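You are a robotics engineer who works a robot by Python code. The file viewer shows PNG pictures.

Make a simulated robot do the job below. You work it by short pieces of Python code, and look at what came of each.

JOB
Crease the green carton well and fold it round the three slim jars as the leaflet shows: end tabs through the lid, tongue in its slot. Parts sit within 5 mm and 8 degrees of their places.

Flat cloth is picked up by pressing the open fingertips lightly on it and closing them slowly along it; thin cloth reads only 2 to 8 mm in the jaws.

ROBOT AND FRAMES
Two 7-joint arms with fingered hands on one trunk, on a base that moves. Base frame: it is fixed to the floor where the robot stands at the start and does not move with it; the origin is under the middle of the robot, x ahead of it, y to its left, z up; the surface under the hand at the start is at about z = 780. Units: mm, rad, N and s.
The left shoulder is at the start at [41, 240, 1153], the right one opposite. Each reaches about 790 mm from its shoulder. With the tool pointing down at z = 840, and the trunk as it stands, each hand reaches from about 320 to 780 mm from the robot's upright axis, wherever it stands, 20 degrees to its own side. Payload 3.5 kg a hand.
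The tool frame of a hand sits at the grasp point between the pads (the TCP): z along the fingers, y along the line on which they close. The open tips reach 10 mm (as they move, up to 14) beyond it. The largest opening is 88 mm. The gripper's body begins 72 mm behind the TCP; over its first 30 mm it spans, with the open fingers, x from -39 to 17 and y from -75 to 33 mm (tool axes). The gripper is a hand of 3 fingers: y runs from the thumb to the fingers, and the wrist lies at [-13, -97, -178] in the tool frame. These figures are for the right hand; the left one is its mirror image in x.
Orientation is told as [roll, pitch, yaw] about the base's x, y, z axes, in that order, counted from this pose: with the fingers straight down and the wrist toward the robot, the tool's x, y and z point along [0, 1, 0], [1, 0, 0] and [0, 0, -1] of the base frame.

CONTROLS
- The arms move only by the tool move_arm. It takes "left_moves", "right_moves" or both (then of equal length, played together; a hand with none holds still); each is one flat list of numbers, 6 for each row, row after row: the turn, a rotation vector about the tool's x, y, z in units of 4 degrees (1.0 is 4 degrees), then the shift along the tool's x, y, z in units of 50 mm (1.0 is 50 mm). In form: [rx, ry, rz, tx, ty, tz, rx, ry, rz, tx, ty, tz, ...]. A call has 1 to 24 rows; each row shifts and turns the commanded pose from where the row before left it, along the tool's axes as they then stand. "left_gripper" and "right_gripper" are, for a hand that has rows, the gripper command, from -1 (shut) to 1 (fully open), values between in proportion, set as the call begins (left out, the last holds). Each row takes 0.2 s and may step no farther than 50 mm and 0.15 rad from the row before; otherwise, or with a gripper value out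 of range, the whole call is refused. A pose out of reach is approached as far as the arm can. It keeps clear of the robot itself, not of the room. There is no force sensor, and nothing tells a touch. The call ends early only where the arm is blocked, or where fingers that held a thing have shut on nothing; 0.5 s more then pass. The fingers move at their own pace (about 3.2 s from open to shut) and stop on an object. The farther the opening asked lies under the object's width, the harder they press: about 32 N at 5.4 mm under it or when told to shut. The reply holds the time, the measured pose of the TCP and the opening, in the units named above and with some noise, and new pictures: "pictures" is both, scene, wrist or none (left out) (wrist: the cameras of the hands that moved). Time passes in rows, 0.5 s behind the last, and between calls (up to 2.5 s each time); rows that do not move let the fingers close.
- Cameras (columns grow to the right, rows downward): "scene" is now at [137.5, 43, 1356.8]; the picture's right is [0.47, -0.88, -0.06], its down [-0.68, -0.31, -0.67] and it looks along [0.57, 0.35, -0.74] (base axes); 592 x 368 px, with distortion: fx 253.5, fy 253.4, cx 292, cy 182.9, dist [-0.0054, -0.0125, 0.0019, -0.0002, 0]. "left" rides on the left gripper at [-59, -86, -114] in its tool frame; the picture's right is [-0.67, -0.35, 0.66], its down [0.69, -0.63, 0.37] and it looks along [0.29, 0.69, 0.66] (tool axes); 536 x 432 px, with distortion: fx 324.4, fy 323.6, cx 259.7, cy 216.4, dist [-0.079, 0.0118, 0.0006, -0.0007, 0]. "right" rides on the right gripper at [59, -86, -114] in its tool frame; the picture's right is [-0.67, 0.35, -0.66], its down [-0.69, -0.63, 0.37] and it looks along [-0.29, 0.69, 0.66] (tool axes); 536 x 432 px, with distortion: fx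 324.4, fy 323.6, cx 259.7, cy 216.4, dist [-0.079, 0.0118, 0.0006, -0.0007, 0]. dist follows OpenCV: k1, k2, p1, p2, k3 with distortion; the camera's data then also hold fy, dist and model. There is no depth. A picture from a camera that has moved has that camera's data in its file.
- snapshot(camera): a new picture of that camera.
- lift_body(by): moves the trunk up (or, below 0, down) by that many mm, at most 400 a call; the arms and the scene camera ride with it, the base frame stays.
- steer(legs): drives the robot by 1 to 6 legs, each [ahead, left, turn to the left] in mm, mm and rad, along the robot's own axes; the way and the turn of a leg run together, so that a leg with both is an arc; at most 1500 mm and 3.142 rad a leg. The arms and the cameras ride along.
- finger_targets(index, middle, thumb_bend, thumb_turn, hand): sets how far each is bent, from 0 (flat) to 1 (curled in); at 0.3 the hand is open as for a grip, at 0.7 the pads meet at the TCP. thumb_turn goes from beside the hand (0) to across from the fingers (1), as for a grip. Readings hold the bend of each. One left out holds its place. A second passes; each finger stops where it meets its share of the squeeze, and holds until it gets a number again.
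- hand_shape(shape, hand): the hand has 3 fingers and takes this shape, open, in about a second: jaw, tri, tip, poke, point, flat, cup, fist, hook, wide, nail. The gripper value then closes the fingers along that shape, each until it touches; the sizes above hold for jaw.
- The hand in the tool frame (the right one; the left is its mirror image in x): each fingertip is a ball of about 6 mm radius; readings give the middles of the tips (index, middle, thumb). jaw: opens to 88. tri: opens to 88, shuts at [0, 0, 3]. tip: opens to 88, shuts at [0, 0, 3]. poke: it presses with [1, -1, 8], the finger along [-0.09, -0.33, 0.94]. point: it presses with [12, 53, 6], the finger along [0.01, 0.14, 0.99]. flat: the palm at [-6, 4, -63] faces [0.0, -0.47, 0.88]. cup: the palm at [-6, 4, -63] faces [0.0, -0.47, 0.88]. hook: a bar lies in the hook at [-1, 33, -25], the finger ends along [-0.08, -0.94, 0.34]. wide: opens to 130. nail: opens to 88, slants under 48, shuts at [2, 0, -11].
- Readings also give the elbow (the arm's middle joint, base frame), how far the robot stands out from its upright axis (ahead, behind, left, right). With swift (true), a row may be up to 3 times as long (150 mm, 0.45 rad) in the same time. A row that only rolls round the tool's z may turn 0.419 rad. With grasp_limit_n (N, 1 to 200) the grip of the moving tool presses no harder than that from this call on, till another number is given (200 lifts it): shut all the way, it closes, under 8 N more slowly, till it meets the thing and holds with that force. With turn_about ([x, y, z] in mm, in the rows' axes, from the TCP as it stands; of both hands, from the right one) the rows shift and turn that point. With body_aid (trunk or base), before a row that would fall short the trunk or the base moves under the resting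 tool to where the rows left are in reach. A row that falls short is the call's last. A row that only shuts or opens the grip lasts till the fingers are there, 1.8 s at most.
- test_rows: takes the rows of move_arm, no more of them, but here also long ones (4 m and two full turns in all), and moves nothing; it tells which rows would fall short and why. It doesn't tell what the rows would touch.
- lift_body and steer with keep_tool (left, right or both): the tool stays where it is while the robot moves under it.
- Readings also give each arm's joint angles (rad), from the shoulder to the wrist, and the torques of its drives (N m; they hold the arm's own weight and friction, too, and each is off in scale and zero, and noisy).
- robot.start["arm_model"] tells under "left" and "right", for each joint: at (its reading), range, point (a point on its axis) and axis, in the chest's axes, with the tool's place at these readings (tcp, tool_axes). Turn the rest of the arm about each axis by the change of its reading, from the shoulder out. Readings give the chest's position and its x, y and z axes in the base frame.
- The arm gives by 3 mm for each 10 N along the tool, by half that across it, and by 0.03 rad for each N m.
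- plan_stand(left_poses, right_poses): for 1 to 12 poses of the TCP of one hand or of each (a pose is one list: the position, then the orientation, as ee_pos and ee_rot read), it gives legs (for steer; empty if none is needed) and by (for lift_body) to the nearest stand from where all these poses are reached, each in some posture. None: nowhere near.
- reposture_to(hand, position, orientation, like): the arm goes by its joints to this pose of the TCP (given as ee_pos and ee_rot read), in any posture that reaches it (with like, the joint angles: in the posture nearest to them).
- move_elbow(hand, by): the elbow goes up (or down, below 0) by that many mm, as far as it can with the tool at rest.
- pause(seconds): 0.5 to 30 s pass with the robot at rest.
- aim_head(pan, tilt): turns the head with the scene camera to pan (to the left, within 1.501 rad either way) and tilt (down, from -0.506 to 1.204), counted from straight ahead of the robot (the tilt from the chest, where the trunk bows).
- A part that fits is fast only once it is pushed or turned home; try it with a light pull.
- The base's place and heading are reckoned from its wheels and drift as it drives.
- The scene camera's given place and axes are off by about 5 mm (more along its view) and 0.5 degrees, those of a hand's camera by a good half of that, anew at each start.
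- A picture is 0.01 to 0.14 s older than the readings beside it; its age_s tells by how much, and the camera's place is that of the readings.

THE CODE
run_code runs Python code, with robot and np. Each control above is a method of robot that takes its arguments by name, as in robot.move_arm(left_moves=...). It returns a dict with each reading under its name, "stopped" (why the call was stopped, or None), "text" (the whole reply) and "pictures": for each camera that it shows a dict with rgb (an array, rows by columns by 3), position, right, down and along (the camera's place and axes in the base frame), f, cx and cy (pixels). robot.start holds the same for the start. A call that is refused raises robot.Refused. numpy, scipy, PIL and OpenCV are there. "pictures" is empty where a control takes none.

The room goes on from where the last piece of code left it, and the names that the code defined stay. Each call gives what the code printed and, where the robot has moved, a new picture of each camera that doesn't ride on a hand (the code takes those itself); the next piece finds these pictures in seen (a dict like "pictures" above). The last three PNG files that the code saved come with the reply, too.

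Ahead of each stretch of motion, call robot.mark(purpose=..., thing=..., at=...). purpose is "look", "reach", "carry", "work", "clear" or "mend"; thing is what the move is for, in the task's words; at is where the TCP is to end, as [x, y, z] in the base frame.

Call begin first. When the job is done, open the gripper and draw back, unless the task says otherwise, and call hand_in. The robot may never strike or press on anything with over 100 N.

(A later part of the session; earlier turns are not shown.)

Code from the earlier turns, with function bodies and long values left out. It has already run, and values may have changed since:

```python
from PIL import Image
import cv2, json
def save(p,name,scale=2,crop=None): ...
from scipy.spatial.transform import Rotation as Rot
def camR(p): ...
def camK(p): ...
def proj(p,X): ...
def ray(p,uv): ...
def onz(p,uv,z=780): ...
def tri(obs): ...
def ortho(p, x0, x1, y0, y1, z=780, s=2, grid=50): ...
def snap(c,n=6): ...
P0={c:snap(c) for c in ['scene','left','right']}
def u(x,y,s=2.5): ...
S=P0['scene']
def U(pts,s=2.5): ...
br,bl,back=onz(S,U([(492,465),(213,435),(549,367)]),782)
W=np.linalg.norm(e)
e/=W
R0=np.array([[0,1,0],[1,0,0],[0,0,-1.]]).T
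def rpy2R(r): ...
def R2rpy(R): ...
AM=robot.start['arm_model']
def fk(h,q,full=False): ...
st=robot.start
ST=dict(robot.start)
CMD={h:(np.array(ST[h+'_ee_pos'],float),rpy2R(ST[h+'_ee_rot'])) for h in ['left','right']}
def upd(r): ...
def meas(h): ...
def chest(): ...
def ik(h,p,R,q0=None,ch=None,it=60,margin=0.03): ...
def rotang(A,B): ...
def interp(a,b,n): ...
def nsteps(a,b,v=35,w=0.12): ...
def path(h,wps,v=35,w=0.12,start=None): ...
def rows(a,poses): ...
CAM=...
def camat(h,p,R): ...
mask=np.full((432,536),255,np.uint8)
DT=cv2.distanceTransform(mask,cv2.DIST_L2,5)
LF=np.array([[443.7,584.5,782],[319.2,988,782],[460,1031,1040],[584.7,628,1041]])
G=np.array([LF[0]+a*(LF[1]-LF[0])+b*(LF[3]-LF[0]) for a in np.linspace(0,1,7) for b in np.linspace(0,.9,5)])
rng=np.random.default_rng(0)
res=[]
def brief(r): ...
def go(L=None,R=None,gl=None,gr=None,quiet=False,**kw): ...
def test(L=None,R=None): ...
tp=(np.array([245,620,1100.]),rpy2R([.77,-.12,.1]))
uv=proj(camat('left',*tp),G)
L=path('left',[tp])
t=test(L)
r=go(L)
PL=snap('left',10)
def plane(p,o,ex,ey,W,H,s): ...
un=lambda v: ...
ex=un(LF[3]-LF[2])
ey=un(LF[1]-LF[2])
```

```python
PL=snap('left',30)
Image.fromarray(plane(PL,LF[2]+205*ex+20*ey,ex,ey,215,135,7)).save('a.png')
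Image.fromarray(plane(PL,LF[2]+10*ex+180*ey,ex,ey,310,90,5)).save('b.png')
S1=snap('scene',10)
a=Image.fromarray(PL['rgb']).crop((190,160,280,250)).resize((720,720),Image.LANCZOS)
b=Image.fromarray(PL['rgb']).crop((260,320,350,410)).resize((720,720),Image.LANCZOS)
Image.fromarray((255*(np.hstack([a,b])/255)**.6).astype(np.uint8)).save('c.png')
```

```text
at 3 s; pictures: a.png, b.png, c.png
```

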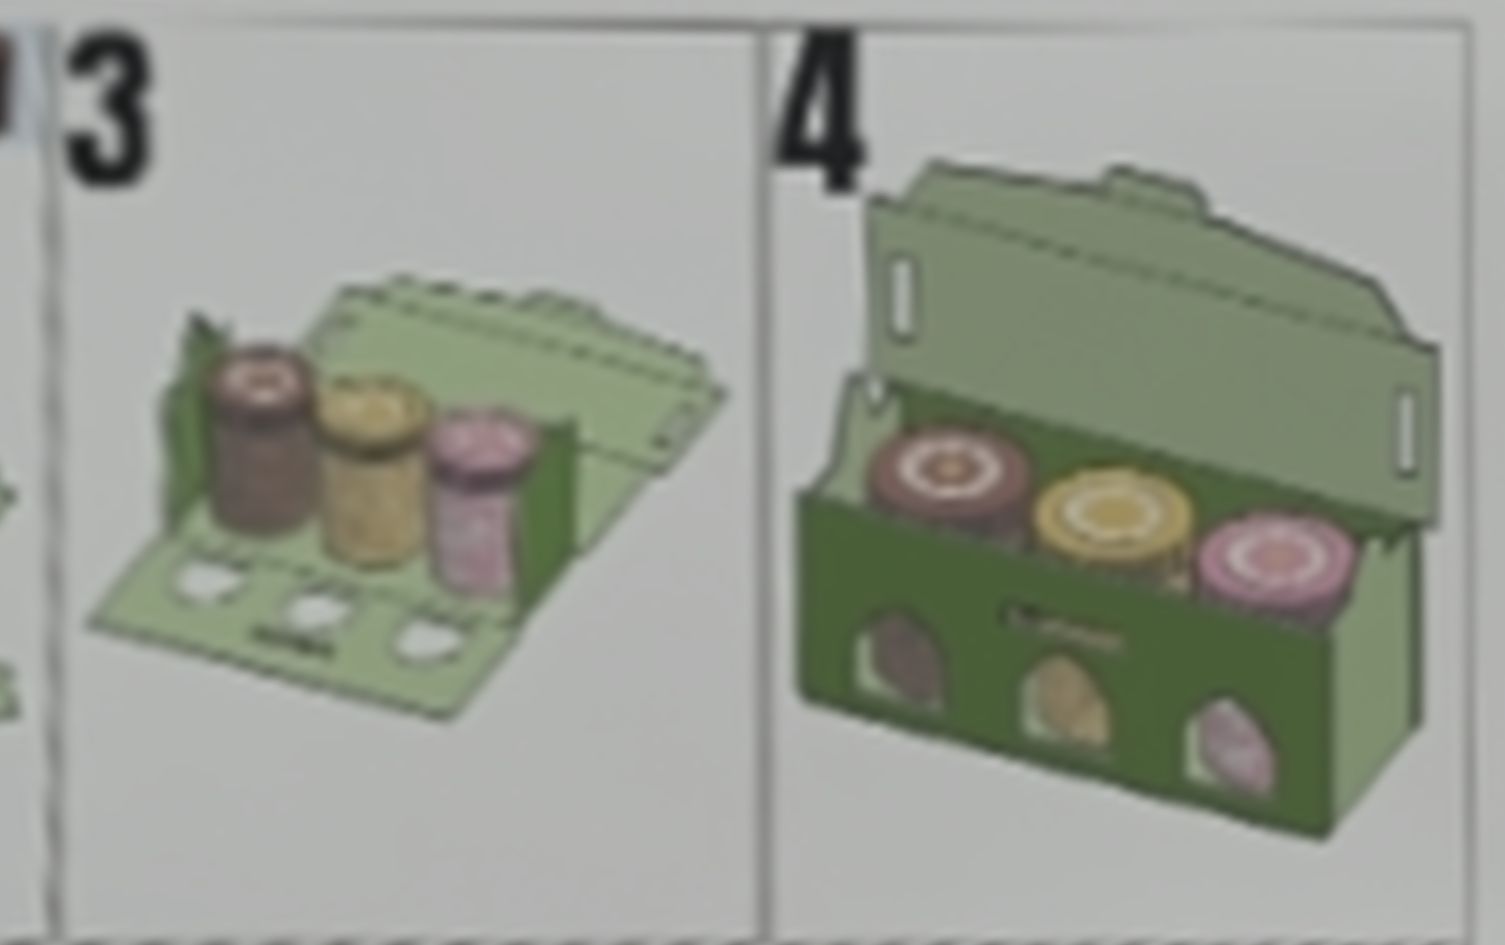

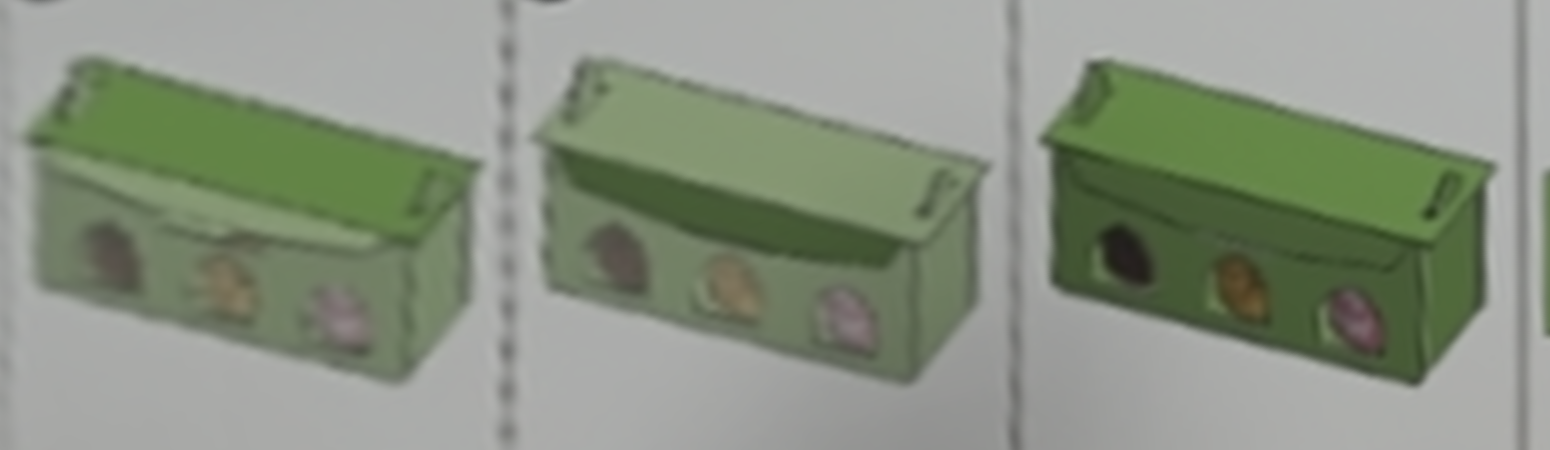

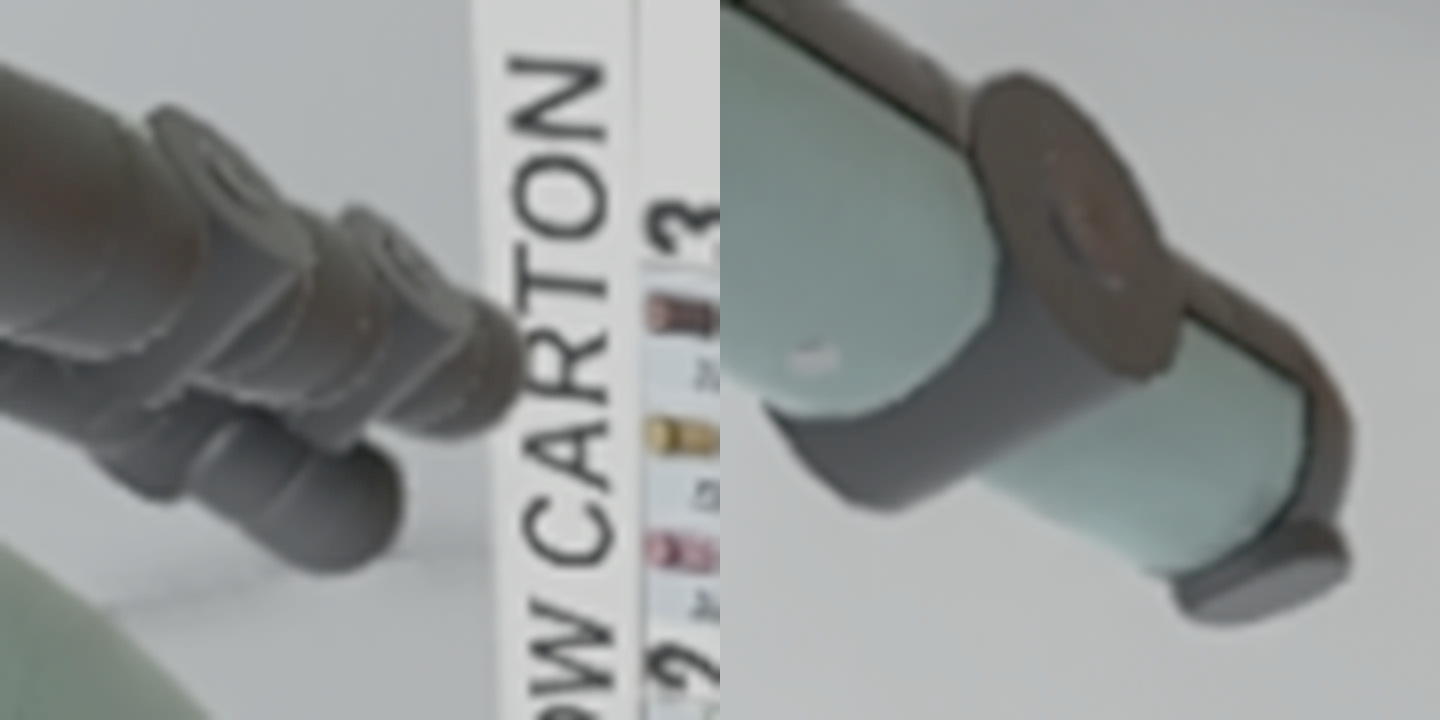

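```python
def Rz(a): return Rot.from_euler('z',a).as_matrix()
def Ry(a): return Rot.from_euler('y',a).as_matrix()
def Rx(a): return Rot.from_euler('x',a).as_matrix()
def orthoF(p,o,yaw,u0,u1,v0,v1,w=0,s=3,grid=20):
    us=np.arange(u1,u0,-1/s);vs=np.arange(v1,v0,-1/s)
    V,Uu=np.meshgrid(vs,us)
    X=np.c_[Uu.ravel(),V.ravel(),np.full(V.size,w)]@Rz(yaw).T+o
    uv=proj(p,X).astype(np.float32)
    im=cv2.remap(p['rgb'],uv[:,0].reshape(V.shape),uv[:,1].reshape(V.shape),cv2.INTER_CUBIC)
    if grid:
        for x in range(int(np.ceil(u0/grid)*grid),int(u1),grid):
            v=int((u1-x)*s);cv2.putText(im,str(x),(0,v+4),0,.4,(255,255,0),1)
            for y in range(int(np.ceil(v0/grid)*grid),int(v1),grid):
                cv2.drawMarker(im,(int((v1-y)*s),v),(255,255,255),0,4,1)
        for y in range(int(np.ceil(v0/grid)*grid),int(v1),grid):
            cv2.putText(im,str(y),(int((v1-y)*s)-10,12),0,.4,(255,255,0),1)
    return im
c=onz(P0['left'],U([(936,703),(1023,580),(1109,457)]),783);print(c,np.linalg.norm(c[0]-c[2]));d=c[0]-c[2];yaw=np.arctan2(-d[0],d[1]);print(yaw)
Image.fromarray(orthoF(P0['left'],c[1],yaw,-140,260,-220,220,s=3.5)).save('a.png')
c2=onz(S1,U([(567,522),(618,530),(670,539)]),783);print(c2,np.linalg.norm(c2[0]-c2[2]));d=c2[0]-c2[2];yaw2=np.arctan2(-d[0],d[1]);print(yaw2)
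Image.fromarray(orthoF(S1,c2[1],yaw,-140,260,-220,220,s=3.5)).save('b.png')
Image.fromarray(orthoF(S1,c2[1],yaw,-240,460,-520,420,s=1.5,grid=50)).save('c.png')
```

```text
[[412.674 440.743 783.   ]
 [429.372 380.325 783.   ]
 [445.381 320.839 783.   ]] 124.28438086874041
0.2663011662315398
[[413.024 441.939 783.   ]
 [429.128 381.9   783.   ]
 [444.041 322.157 783.   ]] 123.73265225851215
0.2533794212639415
at 3 s; pictures: a.png, b.png, c.png
```

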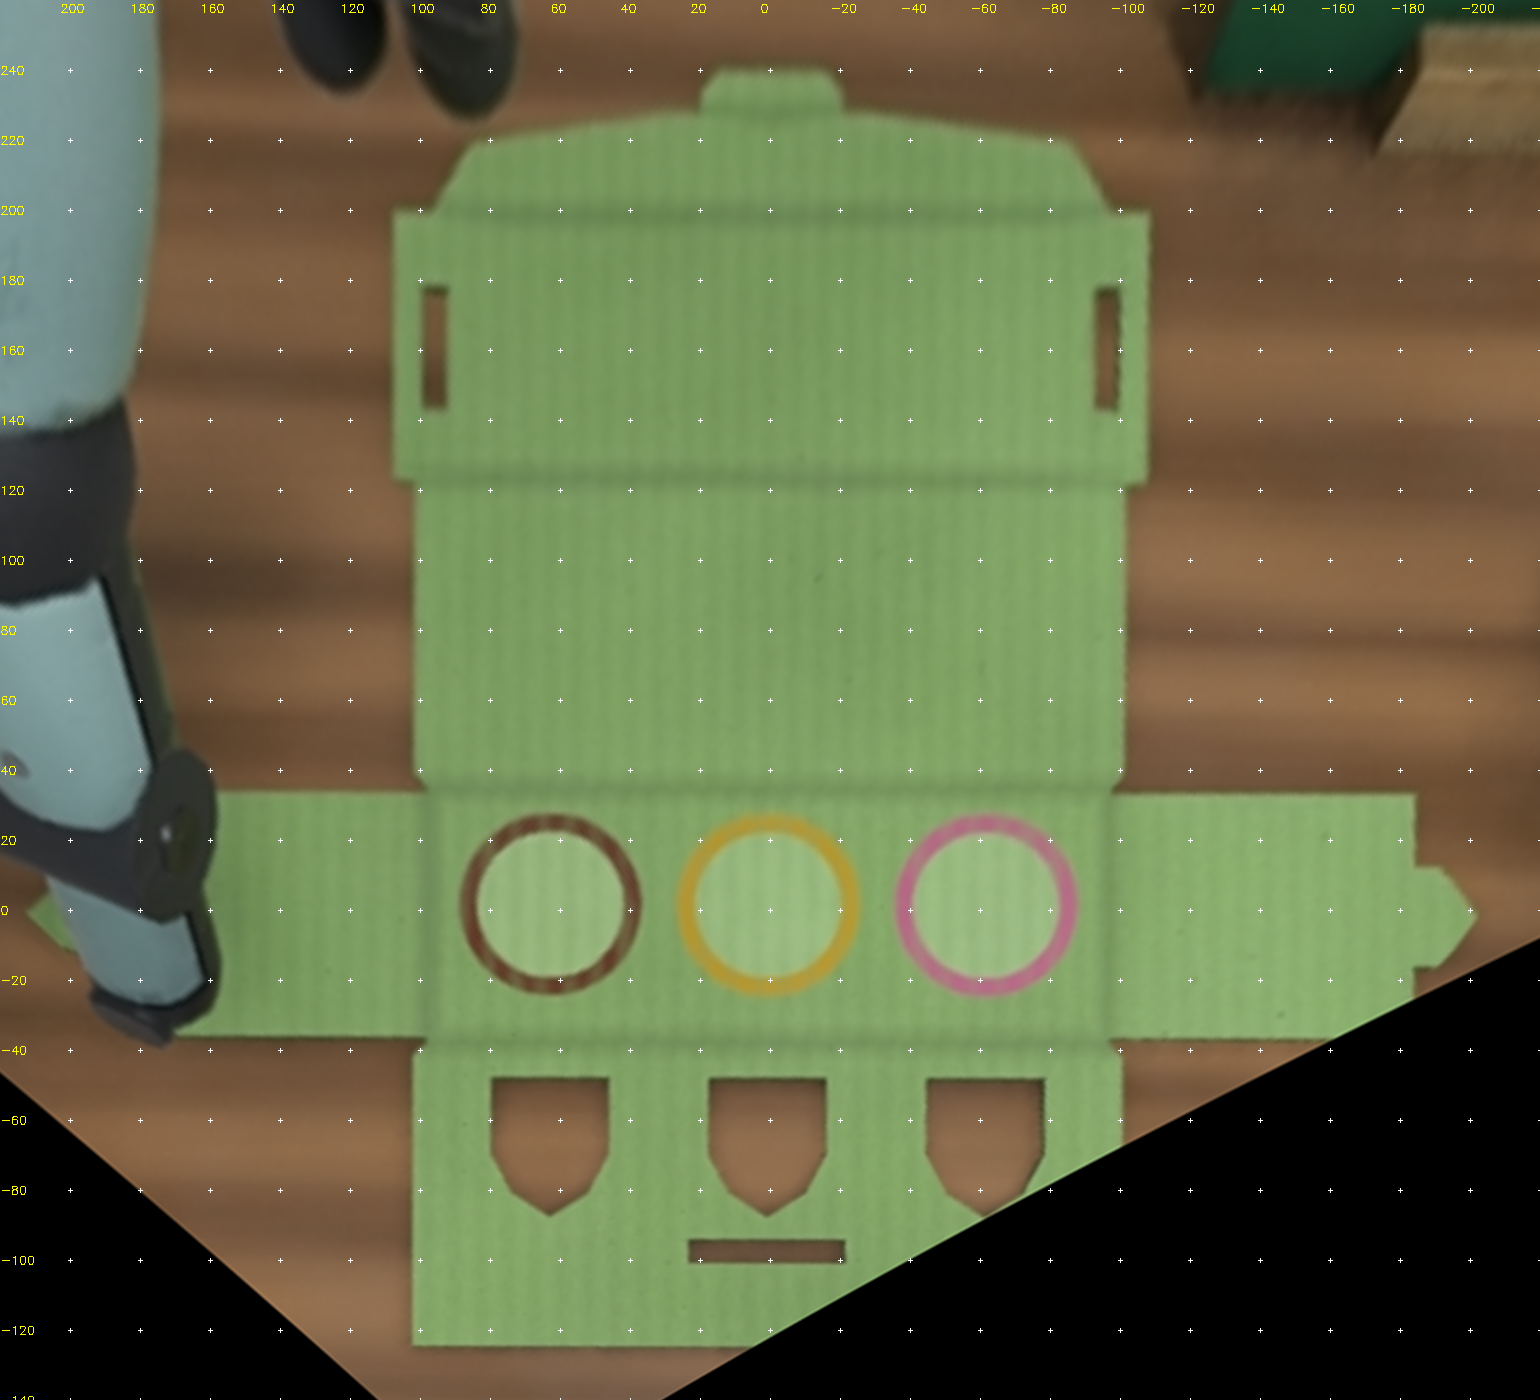

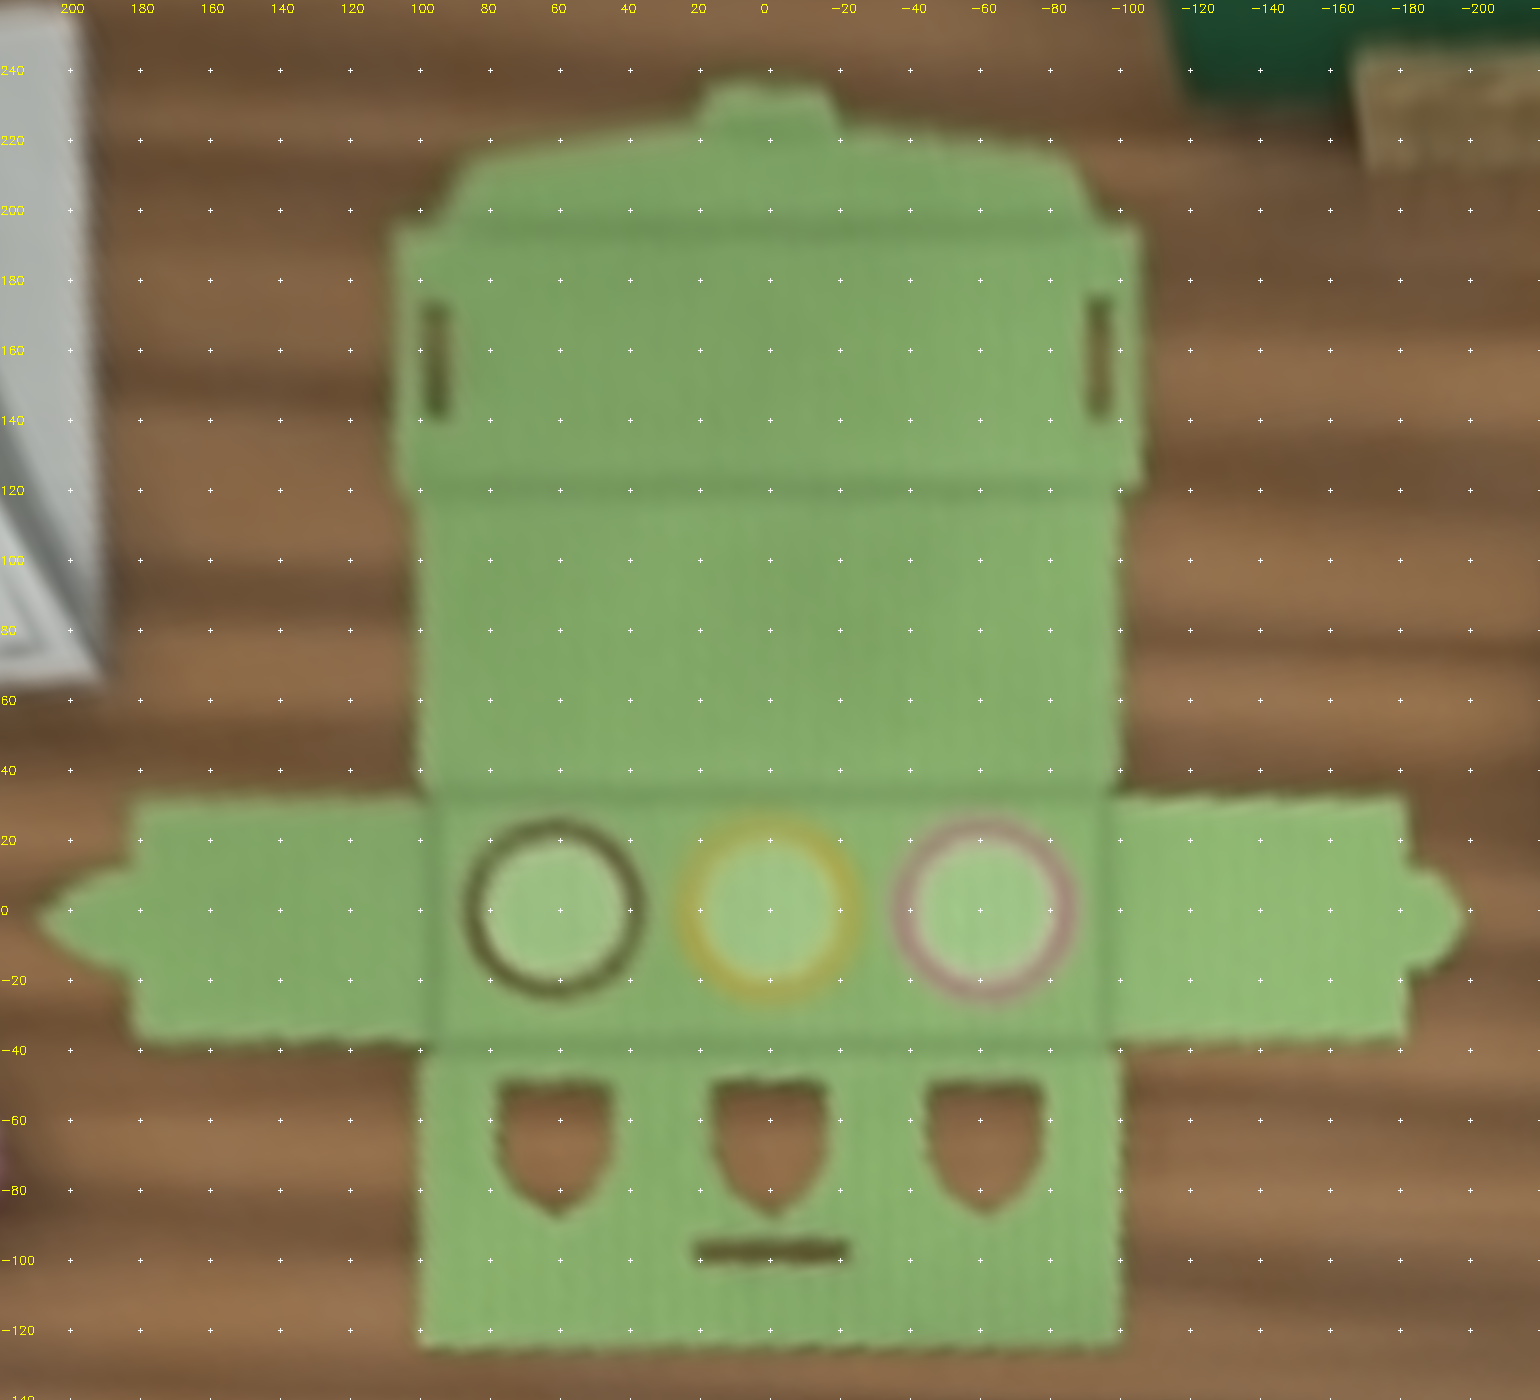

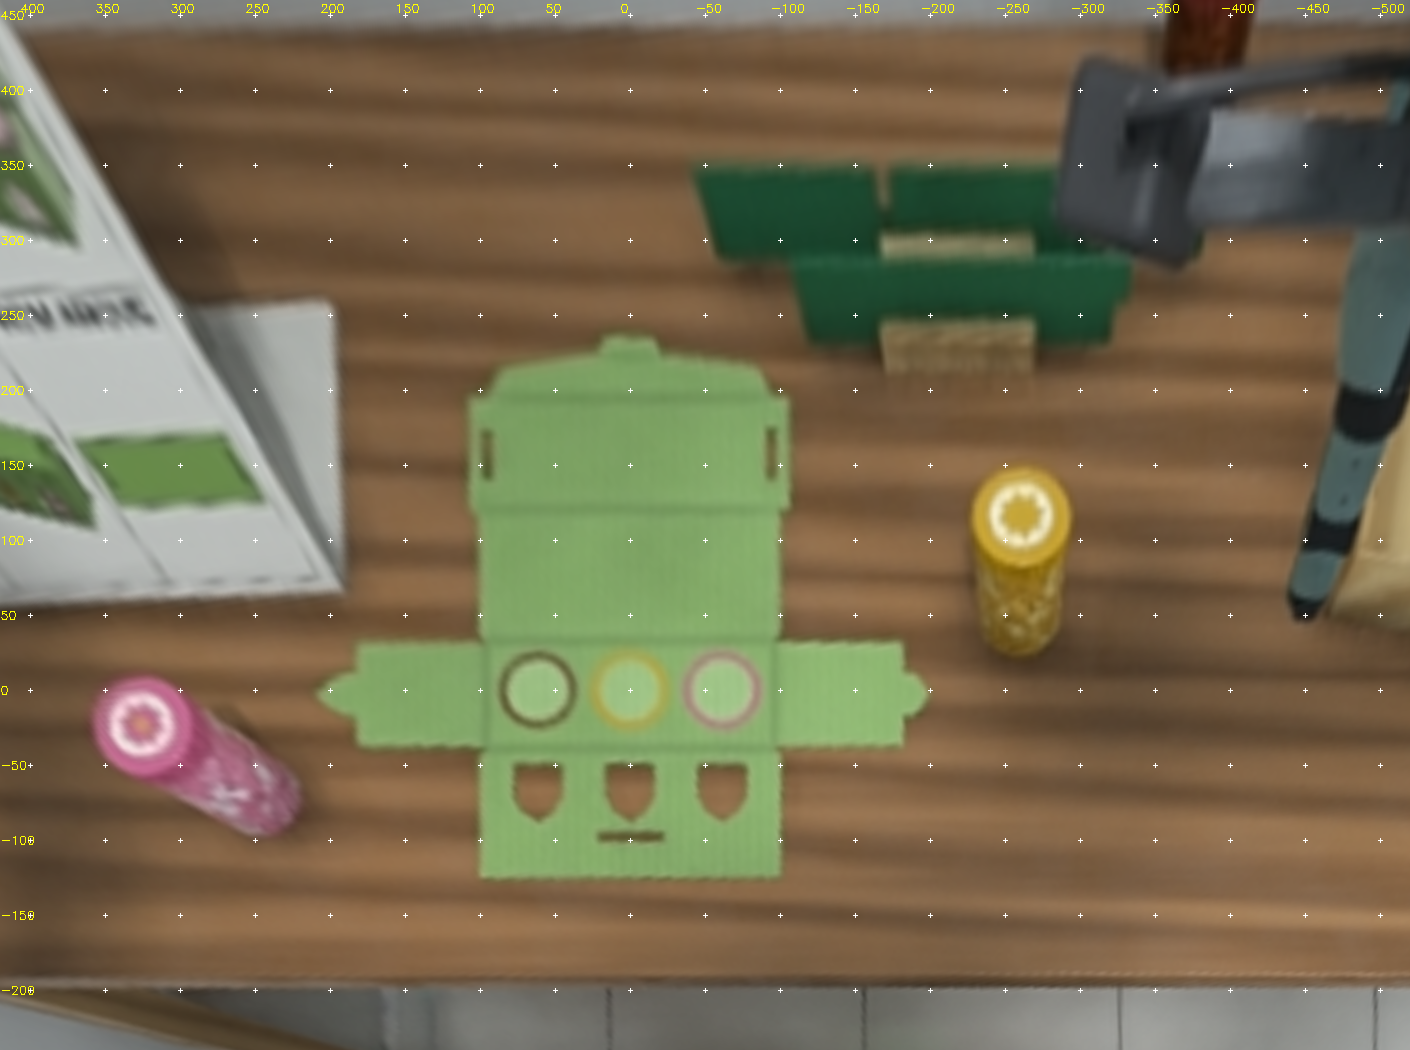

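```python
CO=np.array([428.0,380.3,780.]);CY=0.268
def W(p): return np.array(p,float)@Rz(CY).T+CO
def Cf(p): return (np.array(p,float)-CO)@Rz(CY)
def ori(yaw=0,pitch=0,roll=0): # degrees, carton frame; pitch<0: fingers point forward
    return Rz(CY+np.radians(yaw))@Ry(np.radians(pitch))@Rx(np.radians(roll))@R0
def PZ(p,yaw=0,pitch=0,roll=0,tip=(0,0,0)):
    R=ori(yaw,pitch,roll);return (W(p)-R@np.array(tip,float),R)
def lst(ps): return [[float(x) for x in np.r_[p,R2rpy(R)]] for p,R in ps]
Lp=[PZ([230,0,3],-15),PZ([-130,0,8],0,-35,tip=(0,-50,1)),PZ([-71,250,70],-30),PZ([0,-62,70],-20),PZ([0,170,5],0)]
Rp=[PZ([200,-77,8],60),PZ([0,-170,5],0),PZ([50,-260,70],20),PZ([0,62,70],20)]
print(robot.plan_stand(left_poses=lst(Lp),right_poses=lst(Rp))['text'])
print(robot.plan_stand(left_poses=lst(Lp),right_poses=lst(Rp+[PZ([388,-380,70],0,-30)]))['text'])
print(robot.plan_stand(right_poses=lst([PZ([388,-380,70],0,-30)]))['text'])
def chestAt(u,v,hd=0,dz=0):
    R=Rz(CY+hd);b=W([u,v,0]);b[2]=0
    return b+R@np.array([10,3,1155+dz]),R@Ry(0.134)
for h,ps in [('left',Lp),('right',Rp)]:
    for p,R in ps: print(h,Cf(p),*ik(h,p,R,q0=[.6,.8,0,1.8,1.5 if h=='left' else -1.5,-1.2 if h=='left' else 1.2,1 if h=='left' else -1],ch=chestAt(-425,-20)))
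print(W([-425,-20,0]))
```

```text
legs: [[75.0, 225.0, 0.0], [0.0, 0.0, 0.262]]
by: 0.0
legs: None
by: None
legs: [[75.0, 75.0, 0.0], [0.0, 0.0, 0.262]]
by: -200.0
left [230.  -0.   3.] [ 1.131  0.149 -0.709  0.766  0.754 -1.052  0.762] 0.0002011687036394209
left [-89.616   0.     37.498] [-0.067  0.174 -1.027  2.115 -0.758 -1.355  1.458] 0.0003664924344776596
left [-71. 250.  70.] [-0.041  0.947 -0.071  2.367  1.255 -1.402  0.553] 9.363264750793135e-05
left [ -0. -62.  70.] [ 0.829  0.271 -0.928  1.916  0.876 -1.952  1.553] 3.770197906576339e-06
left [ -0. 170.   5.] [ 0.314  0.664 -0.567  2.129  0.692 -1.677  1.367] 5.200696762279707e-06
right [200. -77.   8.] [ 1.046  0.242 -0.437  0.802 -2.477  1.248  2.041] 9.704600734917332e-05
right [   0. -170.    5.] [ 1.865  0.719 -2.336  2.065 -2.832  1.121 -1.154] 0.19420003296914376
right [  50. -260.   70.] [ 0.635  1.164 -0.724  2.048 -2.666  1.171 -2.796] 0.0002041862099971192
right [ 0. 62. 70.] [ 1.634  0.383 -1.691  1.822 -2.832  1.409 -1.816] 2.958007438277593e-05
[ 23.468 248.473 780.   ]
at 3 s; pictures: scene
```

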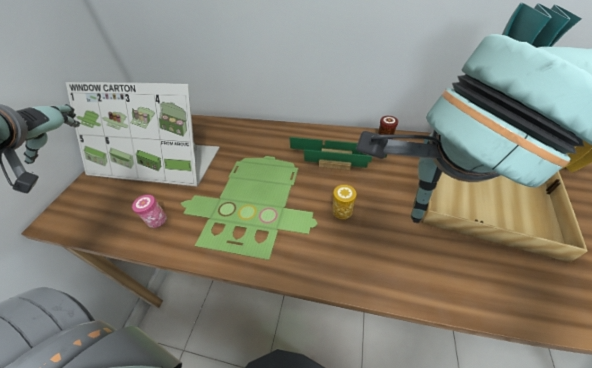

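```python
def mark(purpose,thing,p): robot.mark(purpose=purpose,thing=thing,at=[float(x) for x in p])
lp=(np.array([440,160,985.]),rpy2R([0,0,np.radians(-15)]))
rp=(np.array([445,-165,990.]),rpy2R([0,0,np.radians(60)]))
qr,e=ik('right',*rp,q0=[.5,.9,-.3,1.9,.8,-1.4,-.6]);print(qr,e)
print(ik('left',*lp))
L=path('left',[lp],v=45,w=.14);t=test(L)
mark('reach','green carton',lp[0])
r=go(L)
```

```text
[ 0.745  0.8   -0.22   2.09   1.909 -1.939  0.534] 0.00012633985234082067
(array([-1.122,  2.495,  1.237,  2.195,  1.342, -0.996,  1.625]), np.float64(2.3679597371960005e-05))
left hand would fall short: row 4, 5 (row 4: joint 1, 4 at its end (1 is at the shoulder); short by 12.0 mm and 0.017 rad; another posture of the arm reaches the last pose; with body_aid the robot looks for a place from which the rows are in reach)
left fingertips at the last pose, as now bent (base frame): [[485.0, 141.0, 984.0], [490.0, 154.0, 983.0], [391.0, 171.0, 985.0]]
t 4.3 stopped: None
L [ 306.5  475.9 1066.7] [ 0.533 -0.05   0.001] err [-133.5  315.9   81.7] 0.601 open 88.0 q [-1.161, 1.407, 1.412, 2.515, 1.452, -1.468, 0.944] tau [0.29, 2.48, 4.47, -1.17, -0.19, -0.02, 0.02]
R [ 405.2    2.1 1094.7] [-0.002  0.004  0.   ] err [0.3 0.5 0.2] 0.003 open 87.7 q [2.066, 0.766, -1.358, 2.122, -2.384, 1.897, -1.932] tau [9.74, 4.92, 6.2, -1.62, -0.25, -0.2, -0.01]
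at 4 s; pictures: scene
```

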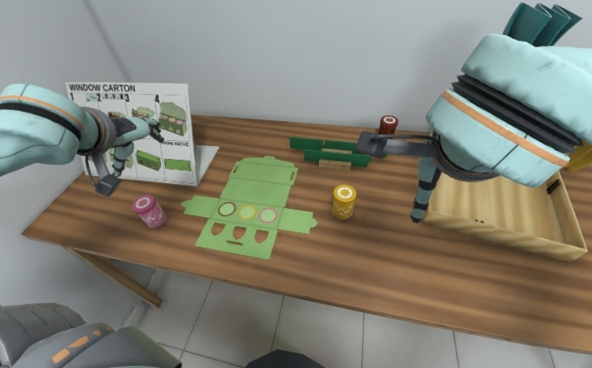

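```python
print(r['text'][:600]);print([k for k in r.keys()])
CMD['left']=meas('left')
def test(L=None,R=None,pr=True):
    n=max(len(L or []),len(R or []))
    if L: L=list(L)+[L[-1]]*(n-len(L))
    if R: R=list(R)+[R[-1]]*(n-len(R))
    idx=np.unique(np.linspace(0,n-1,min(n,24)).round().astype(int))
    a={}
    if L:a['left_moves']=rows(CMD['left'],[L[i] for i in idx])
    if R:a['right_moves']=rows(CMD['right'],[R[i] for i in idx])
    r=robot.test_rows(**a);ok='every row is in reach' in r['text']
    if pr or not ok: print(r['text'])
    return ok
L=path('left',[(np.array([400,400,1030.]),rpy2R([.25,0,-.1])),lp],v=45,w=.14);test(L)
test([CMD['left']]);print(CMD['left'][0]+np.array(ST['left_fingertips'])@CMD['left'][1].T)
print(ik('left',*lp,q0=[.5,.9,-.3,1.9,.8,-1.4,.9]))
```

```text
time_s: 4.3
left_ee_pos: [306.5, 475.9, 1066.7]
left_ee_rot: [0.533, -0.05, 0.001]
left_opening: 88.0
left_shape: jaw
left_bend: [0.3, 0.3, 0.3, 0.97]
left_fingertips: [[-4.6, 49.3, 2.0], [8.6, 49.8, 3.7], [0.4, -50.0, 1.0]]
left_joint angles: [-1.161, 1.407, 1.412, 2.515, 1.452, -1.468, 0.944]
left_joint torques: [0.29, 2.48, 4.47, -1.17, -0.19, -0.02, 0.02]
left_elbow: [-62.6, 519.2, 1212.8]
left hand out of reach, approached as far as the arm can: row 4 (row 4: joint 1, 4 at its end (1 is at the shoulder); short by 12.0 mm and 0.017 rad)
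right_ee_pos: [405.2, 2.1, 1094.7]
right_ee_rot: [-0.
['stopped', 'text', 'time_s', 'left_ee_pos', 'left_ee_rot', 'left_opening', 'left_shape', 'left_bend', 'left_fingertips', 'left_joint angles', 'left_joint torques', 'left_elbow', 'left hand out of reach, approached as far as the arm can', 'right_ee_pos', 'right_ee_rot', 'right_opening', 'right_shape', 'right_bend', 'right_fingertips', 'right_joint angles', 'right_joint torques', 'right_elbow', "left joints allow a turn about the tool's z of", 'trunk travel left (down, up)', 'robot x, y, heading', 'stands out', 'chest position', 'chest axes', 'head pan, tilt', 'pictures']
every row is in reach
left fingertips at the last pose, as now bent (base frame): [[485.0, 142.0, 983.0], [490.0, 156.0, 982.0], [391.0, 173.0, 983.0]]
every row is in reach
left fingertips at the last pose, as now bent (base frame): [[356.0, 473.0, 1064.0], [356.0, 485.0, 1070.0], [257.0, 477.0, 1062.0]]
[[ 355.944  473.004 1065.109]
 [ 356.169  485.237 1070.371]
 [ 256.595  476.703 1063.544]]
(array([ 0.8  ,  0.82 , -0.412,  2.314,  1.57 , -2.192,  1.584]), np.float64(1.178549765018974e-05))
at 4 s; pictures: scene
```

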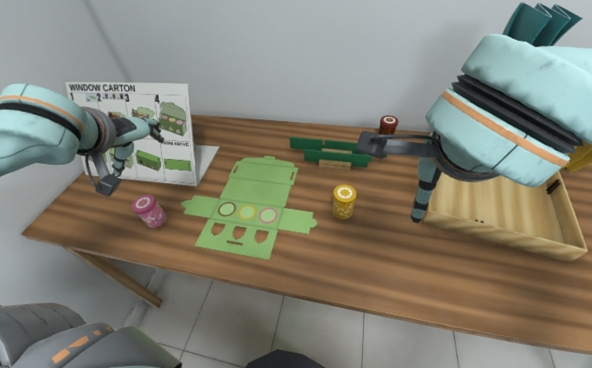

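```python
ql,e=ik('left',*lp,q0=[.5,.9,-.3,1.9,.8,-1.4,.9])
c,C=chest()
for h,q1 in [('left',ql),('right',qr)]:
    q0=np.array(ST[h+'_joint angles'])
    for s in np.linspace(0,1,9):
        p,R,pts,ax=fk(h,q0+(q1-q0)*s,True);print(h,(C@p+c).round(),(C@pts[3]+c).round(),R2rpy(C@R))
```

```text
left [ 303.  474. 1069.] [ -60.  521. 1215.] [ 0.534 -0.05  -0.001]
left [ 300.  484. 1046.] [ -63.  525. 1169.] [ 0.411 -0.074  0.123]
left [ 307.  476. 1017.] [ -51.  526. 1120.] [ 0.273 -0.068  0.205]
left [326. 452. 988.] [ -23.  524. 1073.] [ 0.139 -0.041  0.235]
left [353. 411. 966.] [  19.  517. 1032.] [ 0.025 -0.006  0.209]
left [384. 356. 955.] [  72.  503. 1003.] [-0.057  0.021  0.133]
left [411. 292. 956.] [133. 483. 988.] [-0.095  0.031  0.019]
left [430. 225. 967.] [197. 455. 990.] [-0.078  0.023 -0.118]
left [440. 160. 985.] [ 256.  421. 1009.] [ 0.     0.    -0.262]
right [ 402.    1. 1097.] [ 335. -296. 1308.] [-0.002  0.002  0.   ]
right [ 315.   67. 1090.] [ 348. -310. 1267.] [0.465 0.509 0.145]
right [ 256.  117. 1168.] [ 354. -326. 1224.] [1.321 0.975 0.616]
right [ 285.  125. 1282.] [ 353. -342. 1181.] [2.821 0.943 1.687]
right [ 395.   84. 1341.] [ 345. -359. 1139.] [-2.594  0.418  2.036]
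right [ 513.   16. 1298.] [ 330. -376. 1099.] [-1.951 -0.111  1.927]
right [ 563.  -53. 1181.] [ 308. -393. 1062.] [-1.204 -0.39   1.543]
right [ 527. -111. 1063.] [ 280. -409. 1028.] [-0.484 -0.285  1.158]
right [ 444. -164.  989.] [ 246. -424. 1000.] [0.    0.001 1.047]
at 4 s; pictures: none, as the robot has not moved
```

```python
def go(L=None,R=None,gl=None,gr=None,quiet=False,check=True,**kw):
    if check and not test(L,R,pr=False): raise RuntimeError('out of reach; nothing moved')
    n=max(len(L or []),len(R or []))
    if L: L=list(L)+[L[-1]]*(n-len(L))
    if R: R=list(R)+[R[-1]]*(n-len(R))
    nc=int(np.ceil(n/24));sz=int(np.ceil(n/nc))
    for i in range(0,n,sz):
        a=dict(kw)
        if L:
            a['left_moves']=rows(CMD['left'],L[i:i+sz])
            if gl is not None and i==0:a['left_gripper']=gl
        if R:
            a['right_moves']=rows(CMD['right'],R[i:i+sz])
            if gr is not None and i==0:a['right_gripper']=gr
        r=upd(robot.move_arm(**a))
        if L:CMD['left']=L[i:i+sz][-1]
        if R:CMD['right']=R[i:i+sz][-1]
        if r['stopped'] or 'out of reach' in r['text']:
            print(r['text'])
            if L:CMD['left']=meas('left')
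            if R:CMD['right']=meas('right')
            raise RuntimeError('move ended short')
    if not quiet: brief(r)
    return r
def repost(h,pose,q):
    r=upd(robot.reposture_to(hand=h,position=[float(x) for x in pose[0]],orientation=[float(x) for x in R2rpy(pose[1])],like=[float(x) for x in q]))
    CMD[h]=pose;brief(r);return r
mark('reach','green carton',lp[0])
repost('left',lp,ql)
mark('reach','green carton',rp[0])
try: repost('right',rp,qr)
except robot.Refused as ex_: print('refused',ex_)
```

```text
t 7.4 stopped: None
L [440.4 159.6 985.2] [-0.002 -0.001 -0.26 ] err [ 0.4 -0.4  0.2] 0.003 open 88.0 q [0.824, 0.853, -0.438, 2.332, 1.58, -2.173, 1.613] tau [10.05, 5.34, 4.09, 1.13, -0.25, 0.12, 0.02]
R [ 404.8    1.4 1094.3] [0.    0.004 0.   ] err [-0.1 -0.2 -0.2] 0.003 open 87.7 q [2.073, 0.764, -1.361, 2.126, -2.379, 1.894, -1.923] tau [9.11, 5.05, 6.03, -1.94, -0.22, -0.19, -0.06]
t 12.2 stopped: None
L [439.4 159.6 985.4] [-0.002 -0.002 -0.26 ] err [-0.6 -0.4  0.4] 0.003 open 88.0 q [0.82, 0.852, -0.435, 2.332, 1.58, -2.173, 1.609] tau [10.12, 5.24, 3.75, 0.87, -0.16, 0.11, 0.02]
R [ 446.  -165.2  990. ] [0.    0.    1.046] err [ 1.  -0.2  0. ] 0.001 open 87.9 q [0.763, 0.874, -0.265, 2.107, 1.908, -1.848, 0.518] tau [8.55, 7.04, 5.57, 1.74, 0.17, 0.31, -0.04]
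at 12 s; pictures: scene
```

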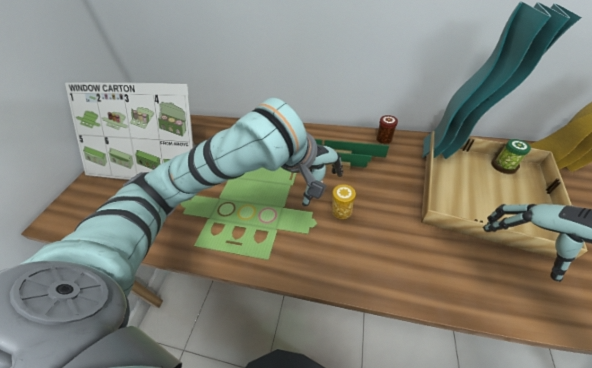

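```python
P1={c:snap(c) for c in ['scene','left','right']}
mark('reach','green carton',W([35,135,205]))
r=upd(robot.steer(legs=[[68,245,0.272]]));print(r['text'])
r=upd(robot.aim_head(pan=0.0,tilt=0.85))
for h in CMD: CMD[h]=meas(h)
print(Cf(ST['robot x, y, heading'][:2]+[0]))
P2={c:snap(c) for c in ['scene','left','right']}
for c in P2: save(P2[c],c+'.png',2.5)
```

```text
time_s: 14.2
left_ee_pos: [411.1, 520.5, 986.8]
left_ee_rot: [0.004, -0.002, 0.022]
left_opening: 88.0
left_shape: jaw
left_bend: [0.3, 0.3, 0.3, 0.97]
left_fingertips: [[-4.6, 49.3, 2.0], [8.6, 49.8, 3.7], [0.4, -50.0, 1.0]]
left_joint angles: [0.82, 0.852, -0.435, 2.334, 1.58, -2.175, 1.611]
left_joint torques: [10.33, 5.61, 3.84, 0.74, -0.23, 0.06, 0.06]
left_elbow: [161.2, 732.6, 1015.6]
right_ee_pos: [505.8, 210.4, 989.8]
right_ee_rot: [0.001, -0.002, 1.33]
right_opening: 87.9
right_shape: jaw
right_bend: [0.3, 0.3, 0.3, 0.97]
right_fingertips: [[5.1, 49.5, 1.9], [-9.6, 49.6, 3.1], [0.2, -50.1, 1.1]]
right_joint angles: [0.763, 0.874, -0.265, 2.107, 1.908, -1.848, 0.518]
right_joint torques: [8.75, 6.46, 5.44, 1.72, 0.13, 0.2, -0.06]
right_elbow: [389.0, -104.7, 1015.5]
trunk travel left (down, up): [-231.0, 224.0]
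robot x, y, heading: [33.8, 243.9, 0.286]
stands out: [505.0, 253.0, 499.0, 518.0]
chest position: [44.7, 248.1, 1154.1]
chest axes: [[0.9515, 0.2764, -0.1348], [-0.2786, 0.9604, 0.0029], [0.1303, 0.0348, 0.9909]]
head pan, tilt: [0.49, 0.717]
[-416.327  -27.435 -780.   ]
at 15 s; pictures: scene, scene.png, left.png, right.png
```

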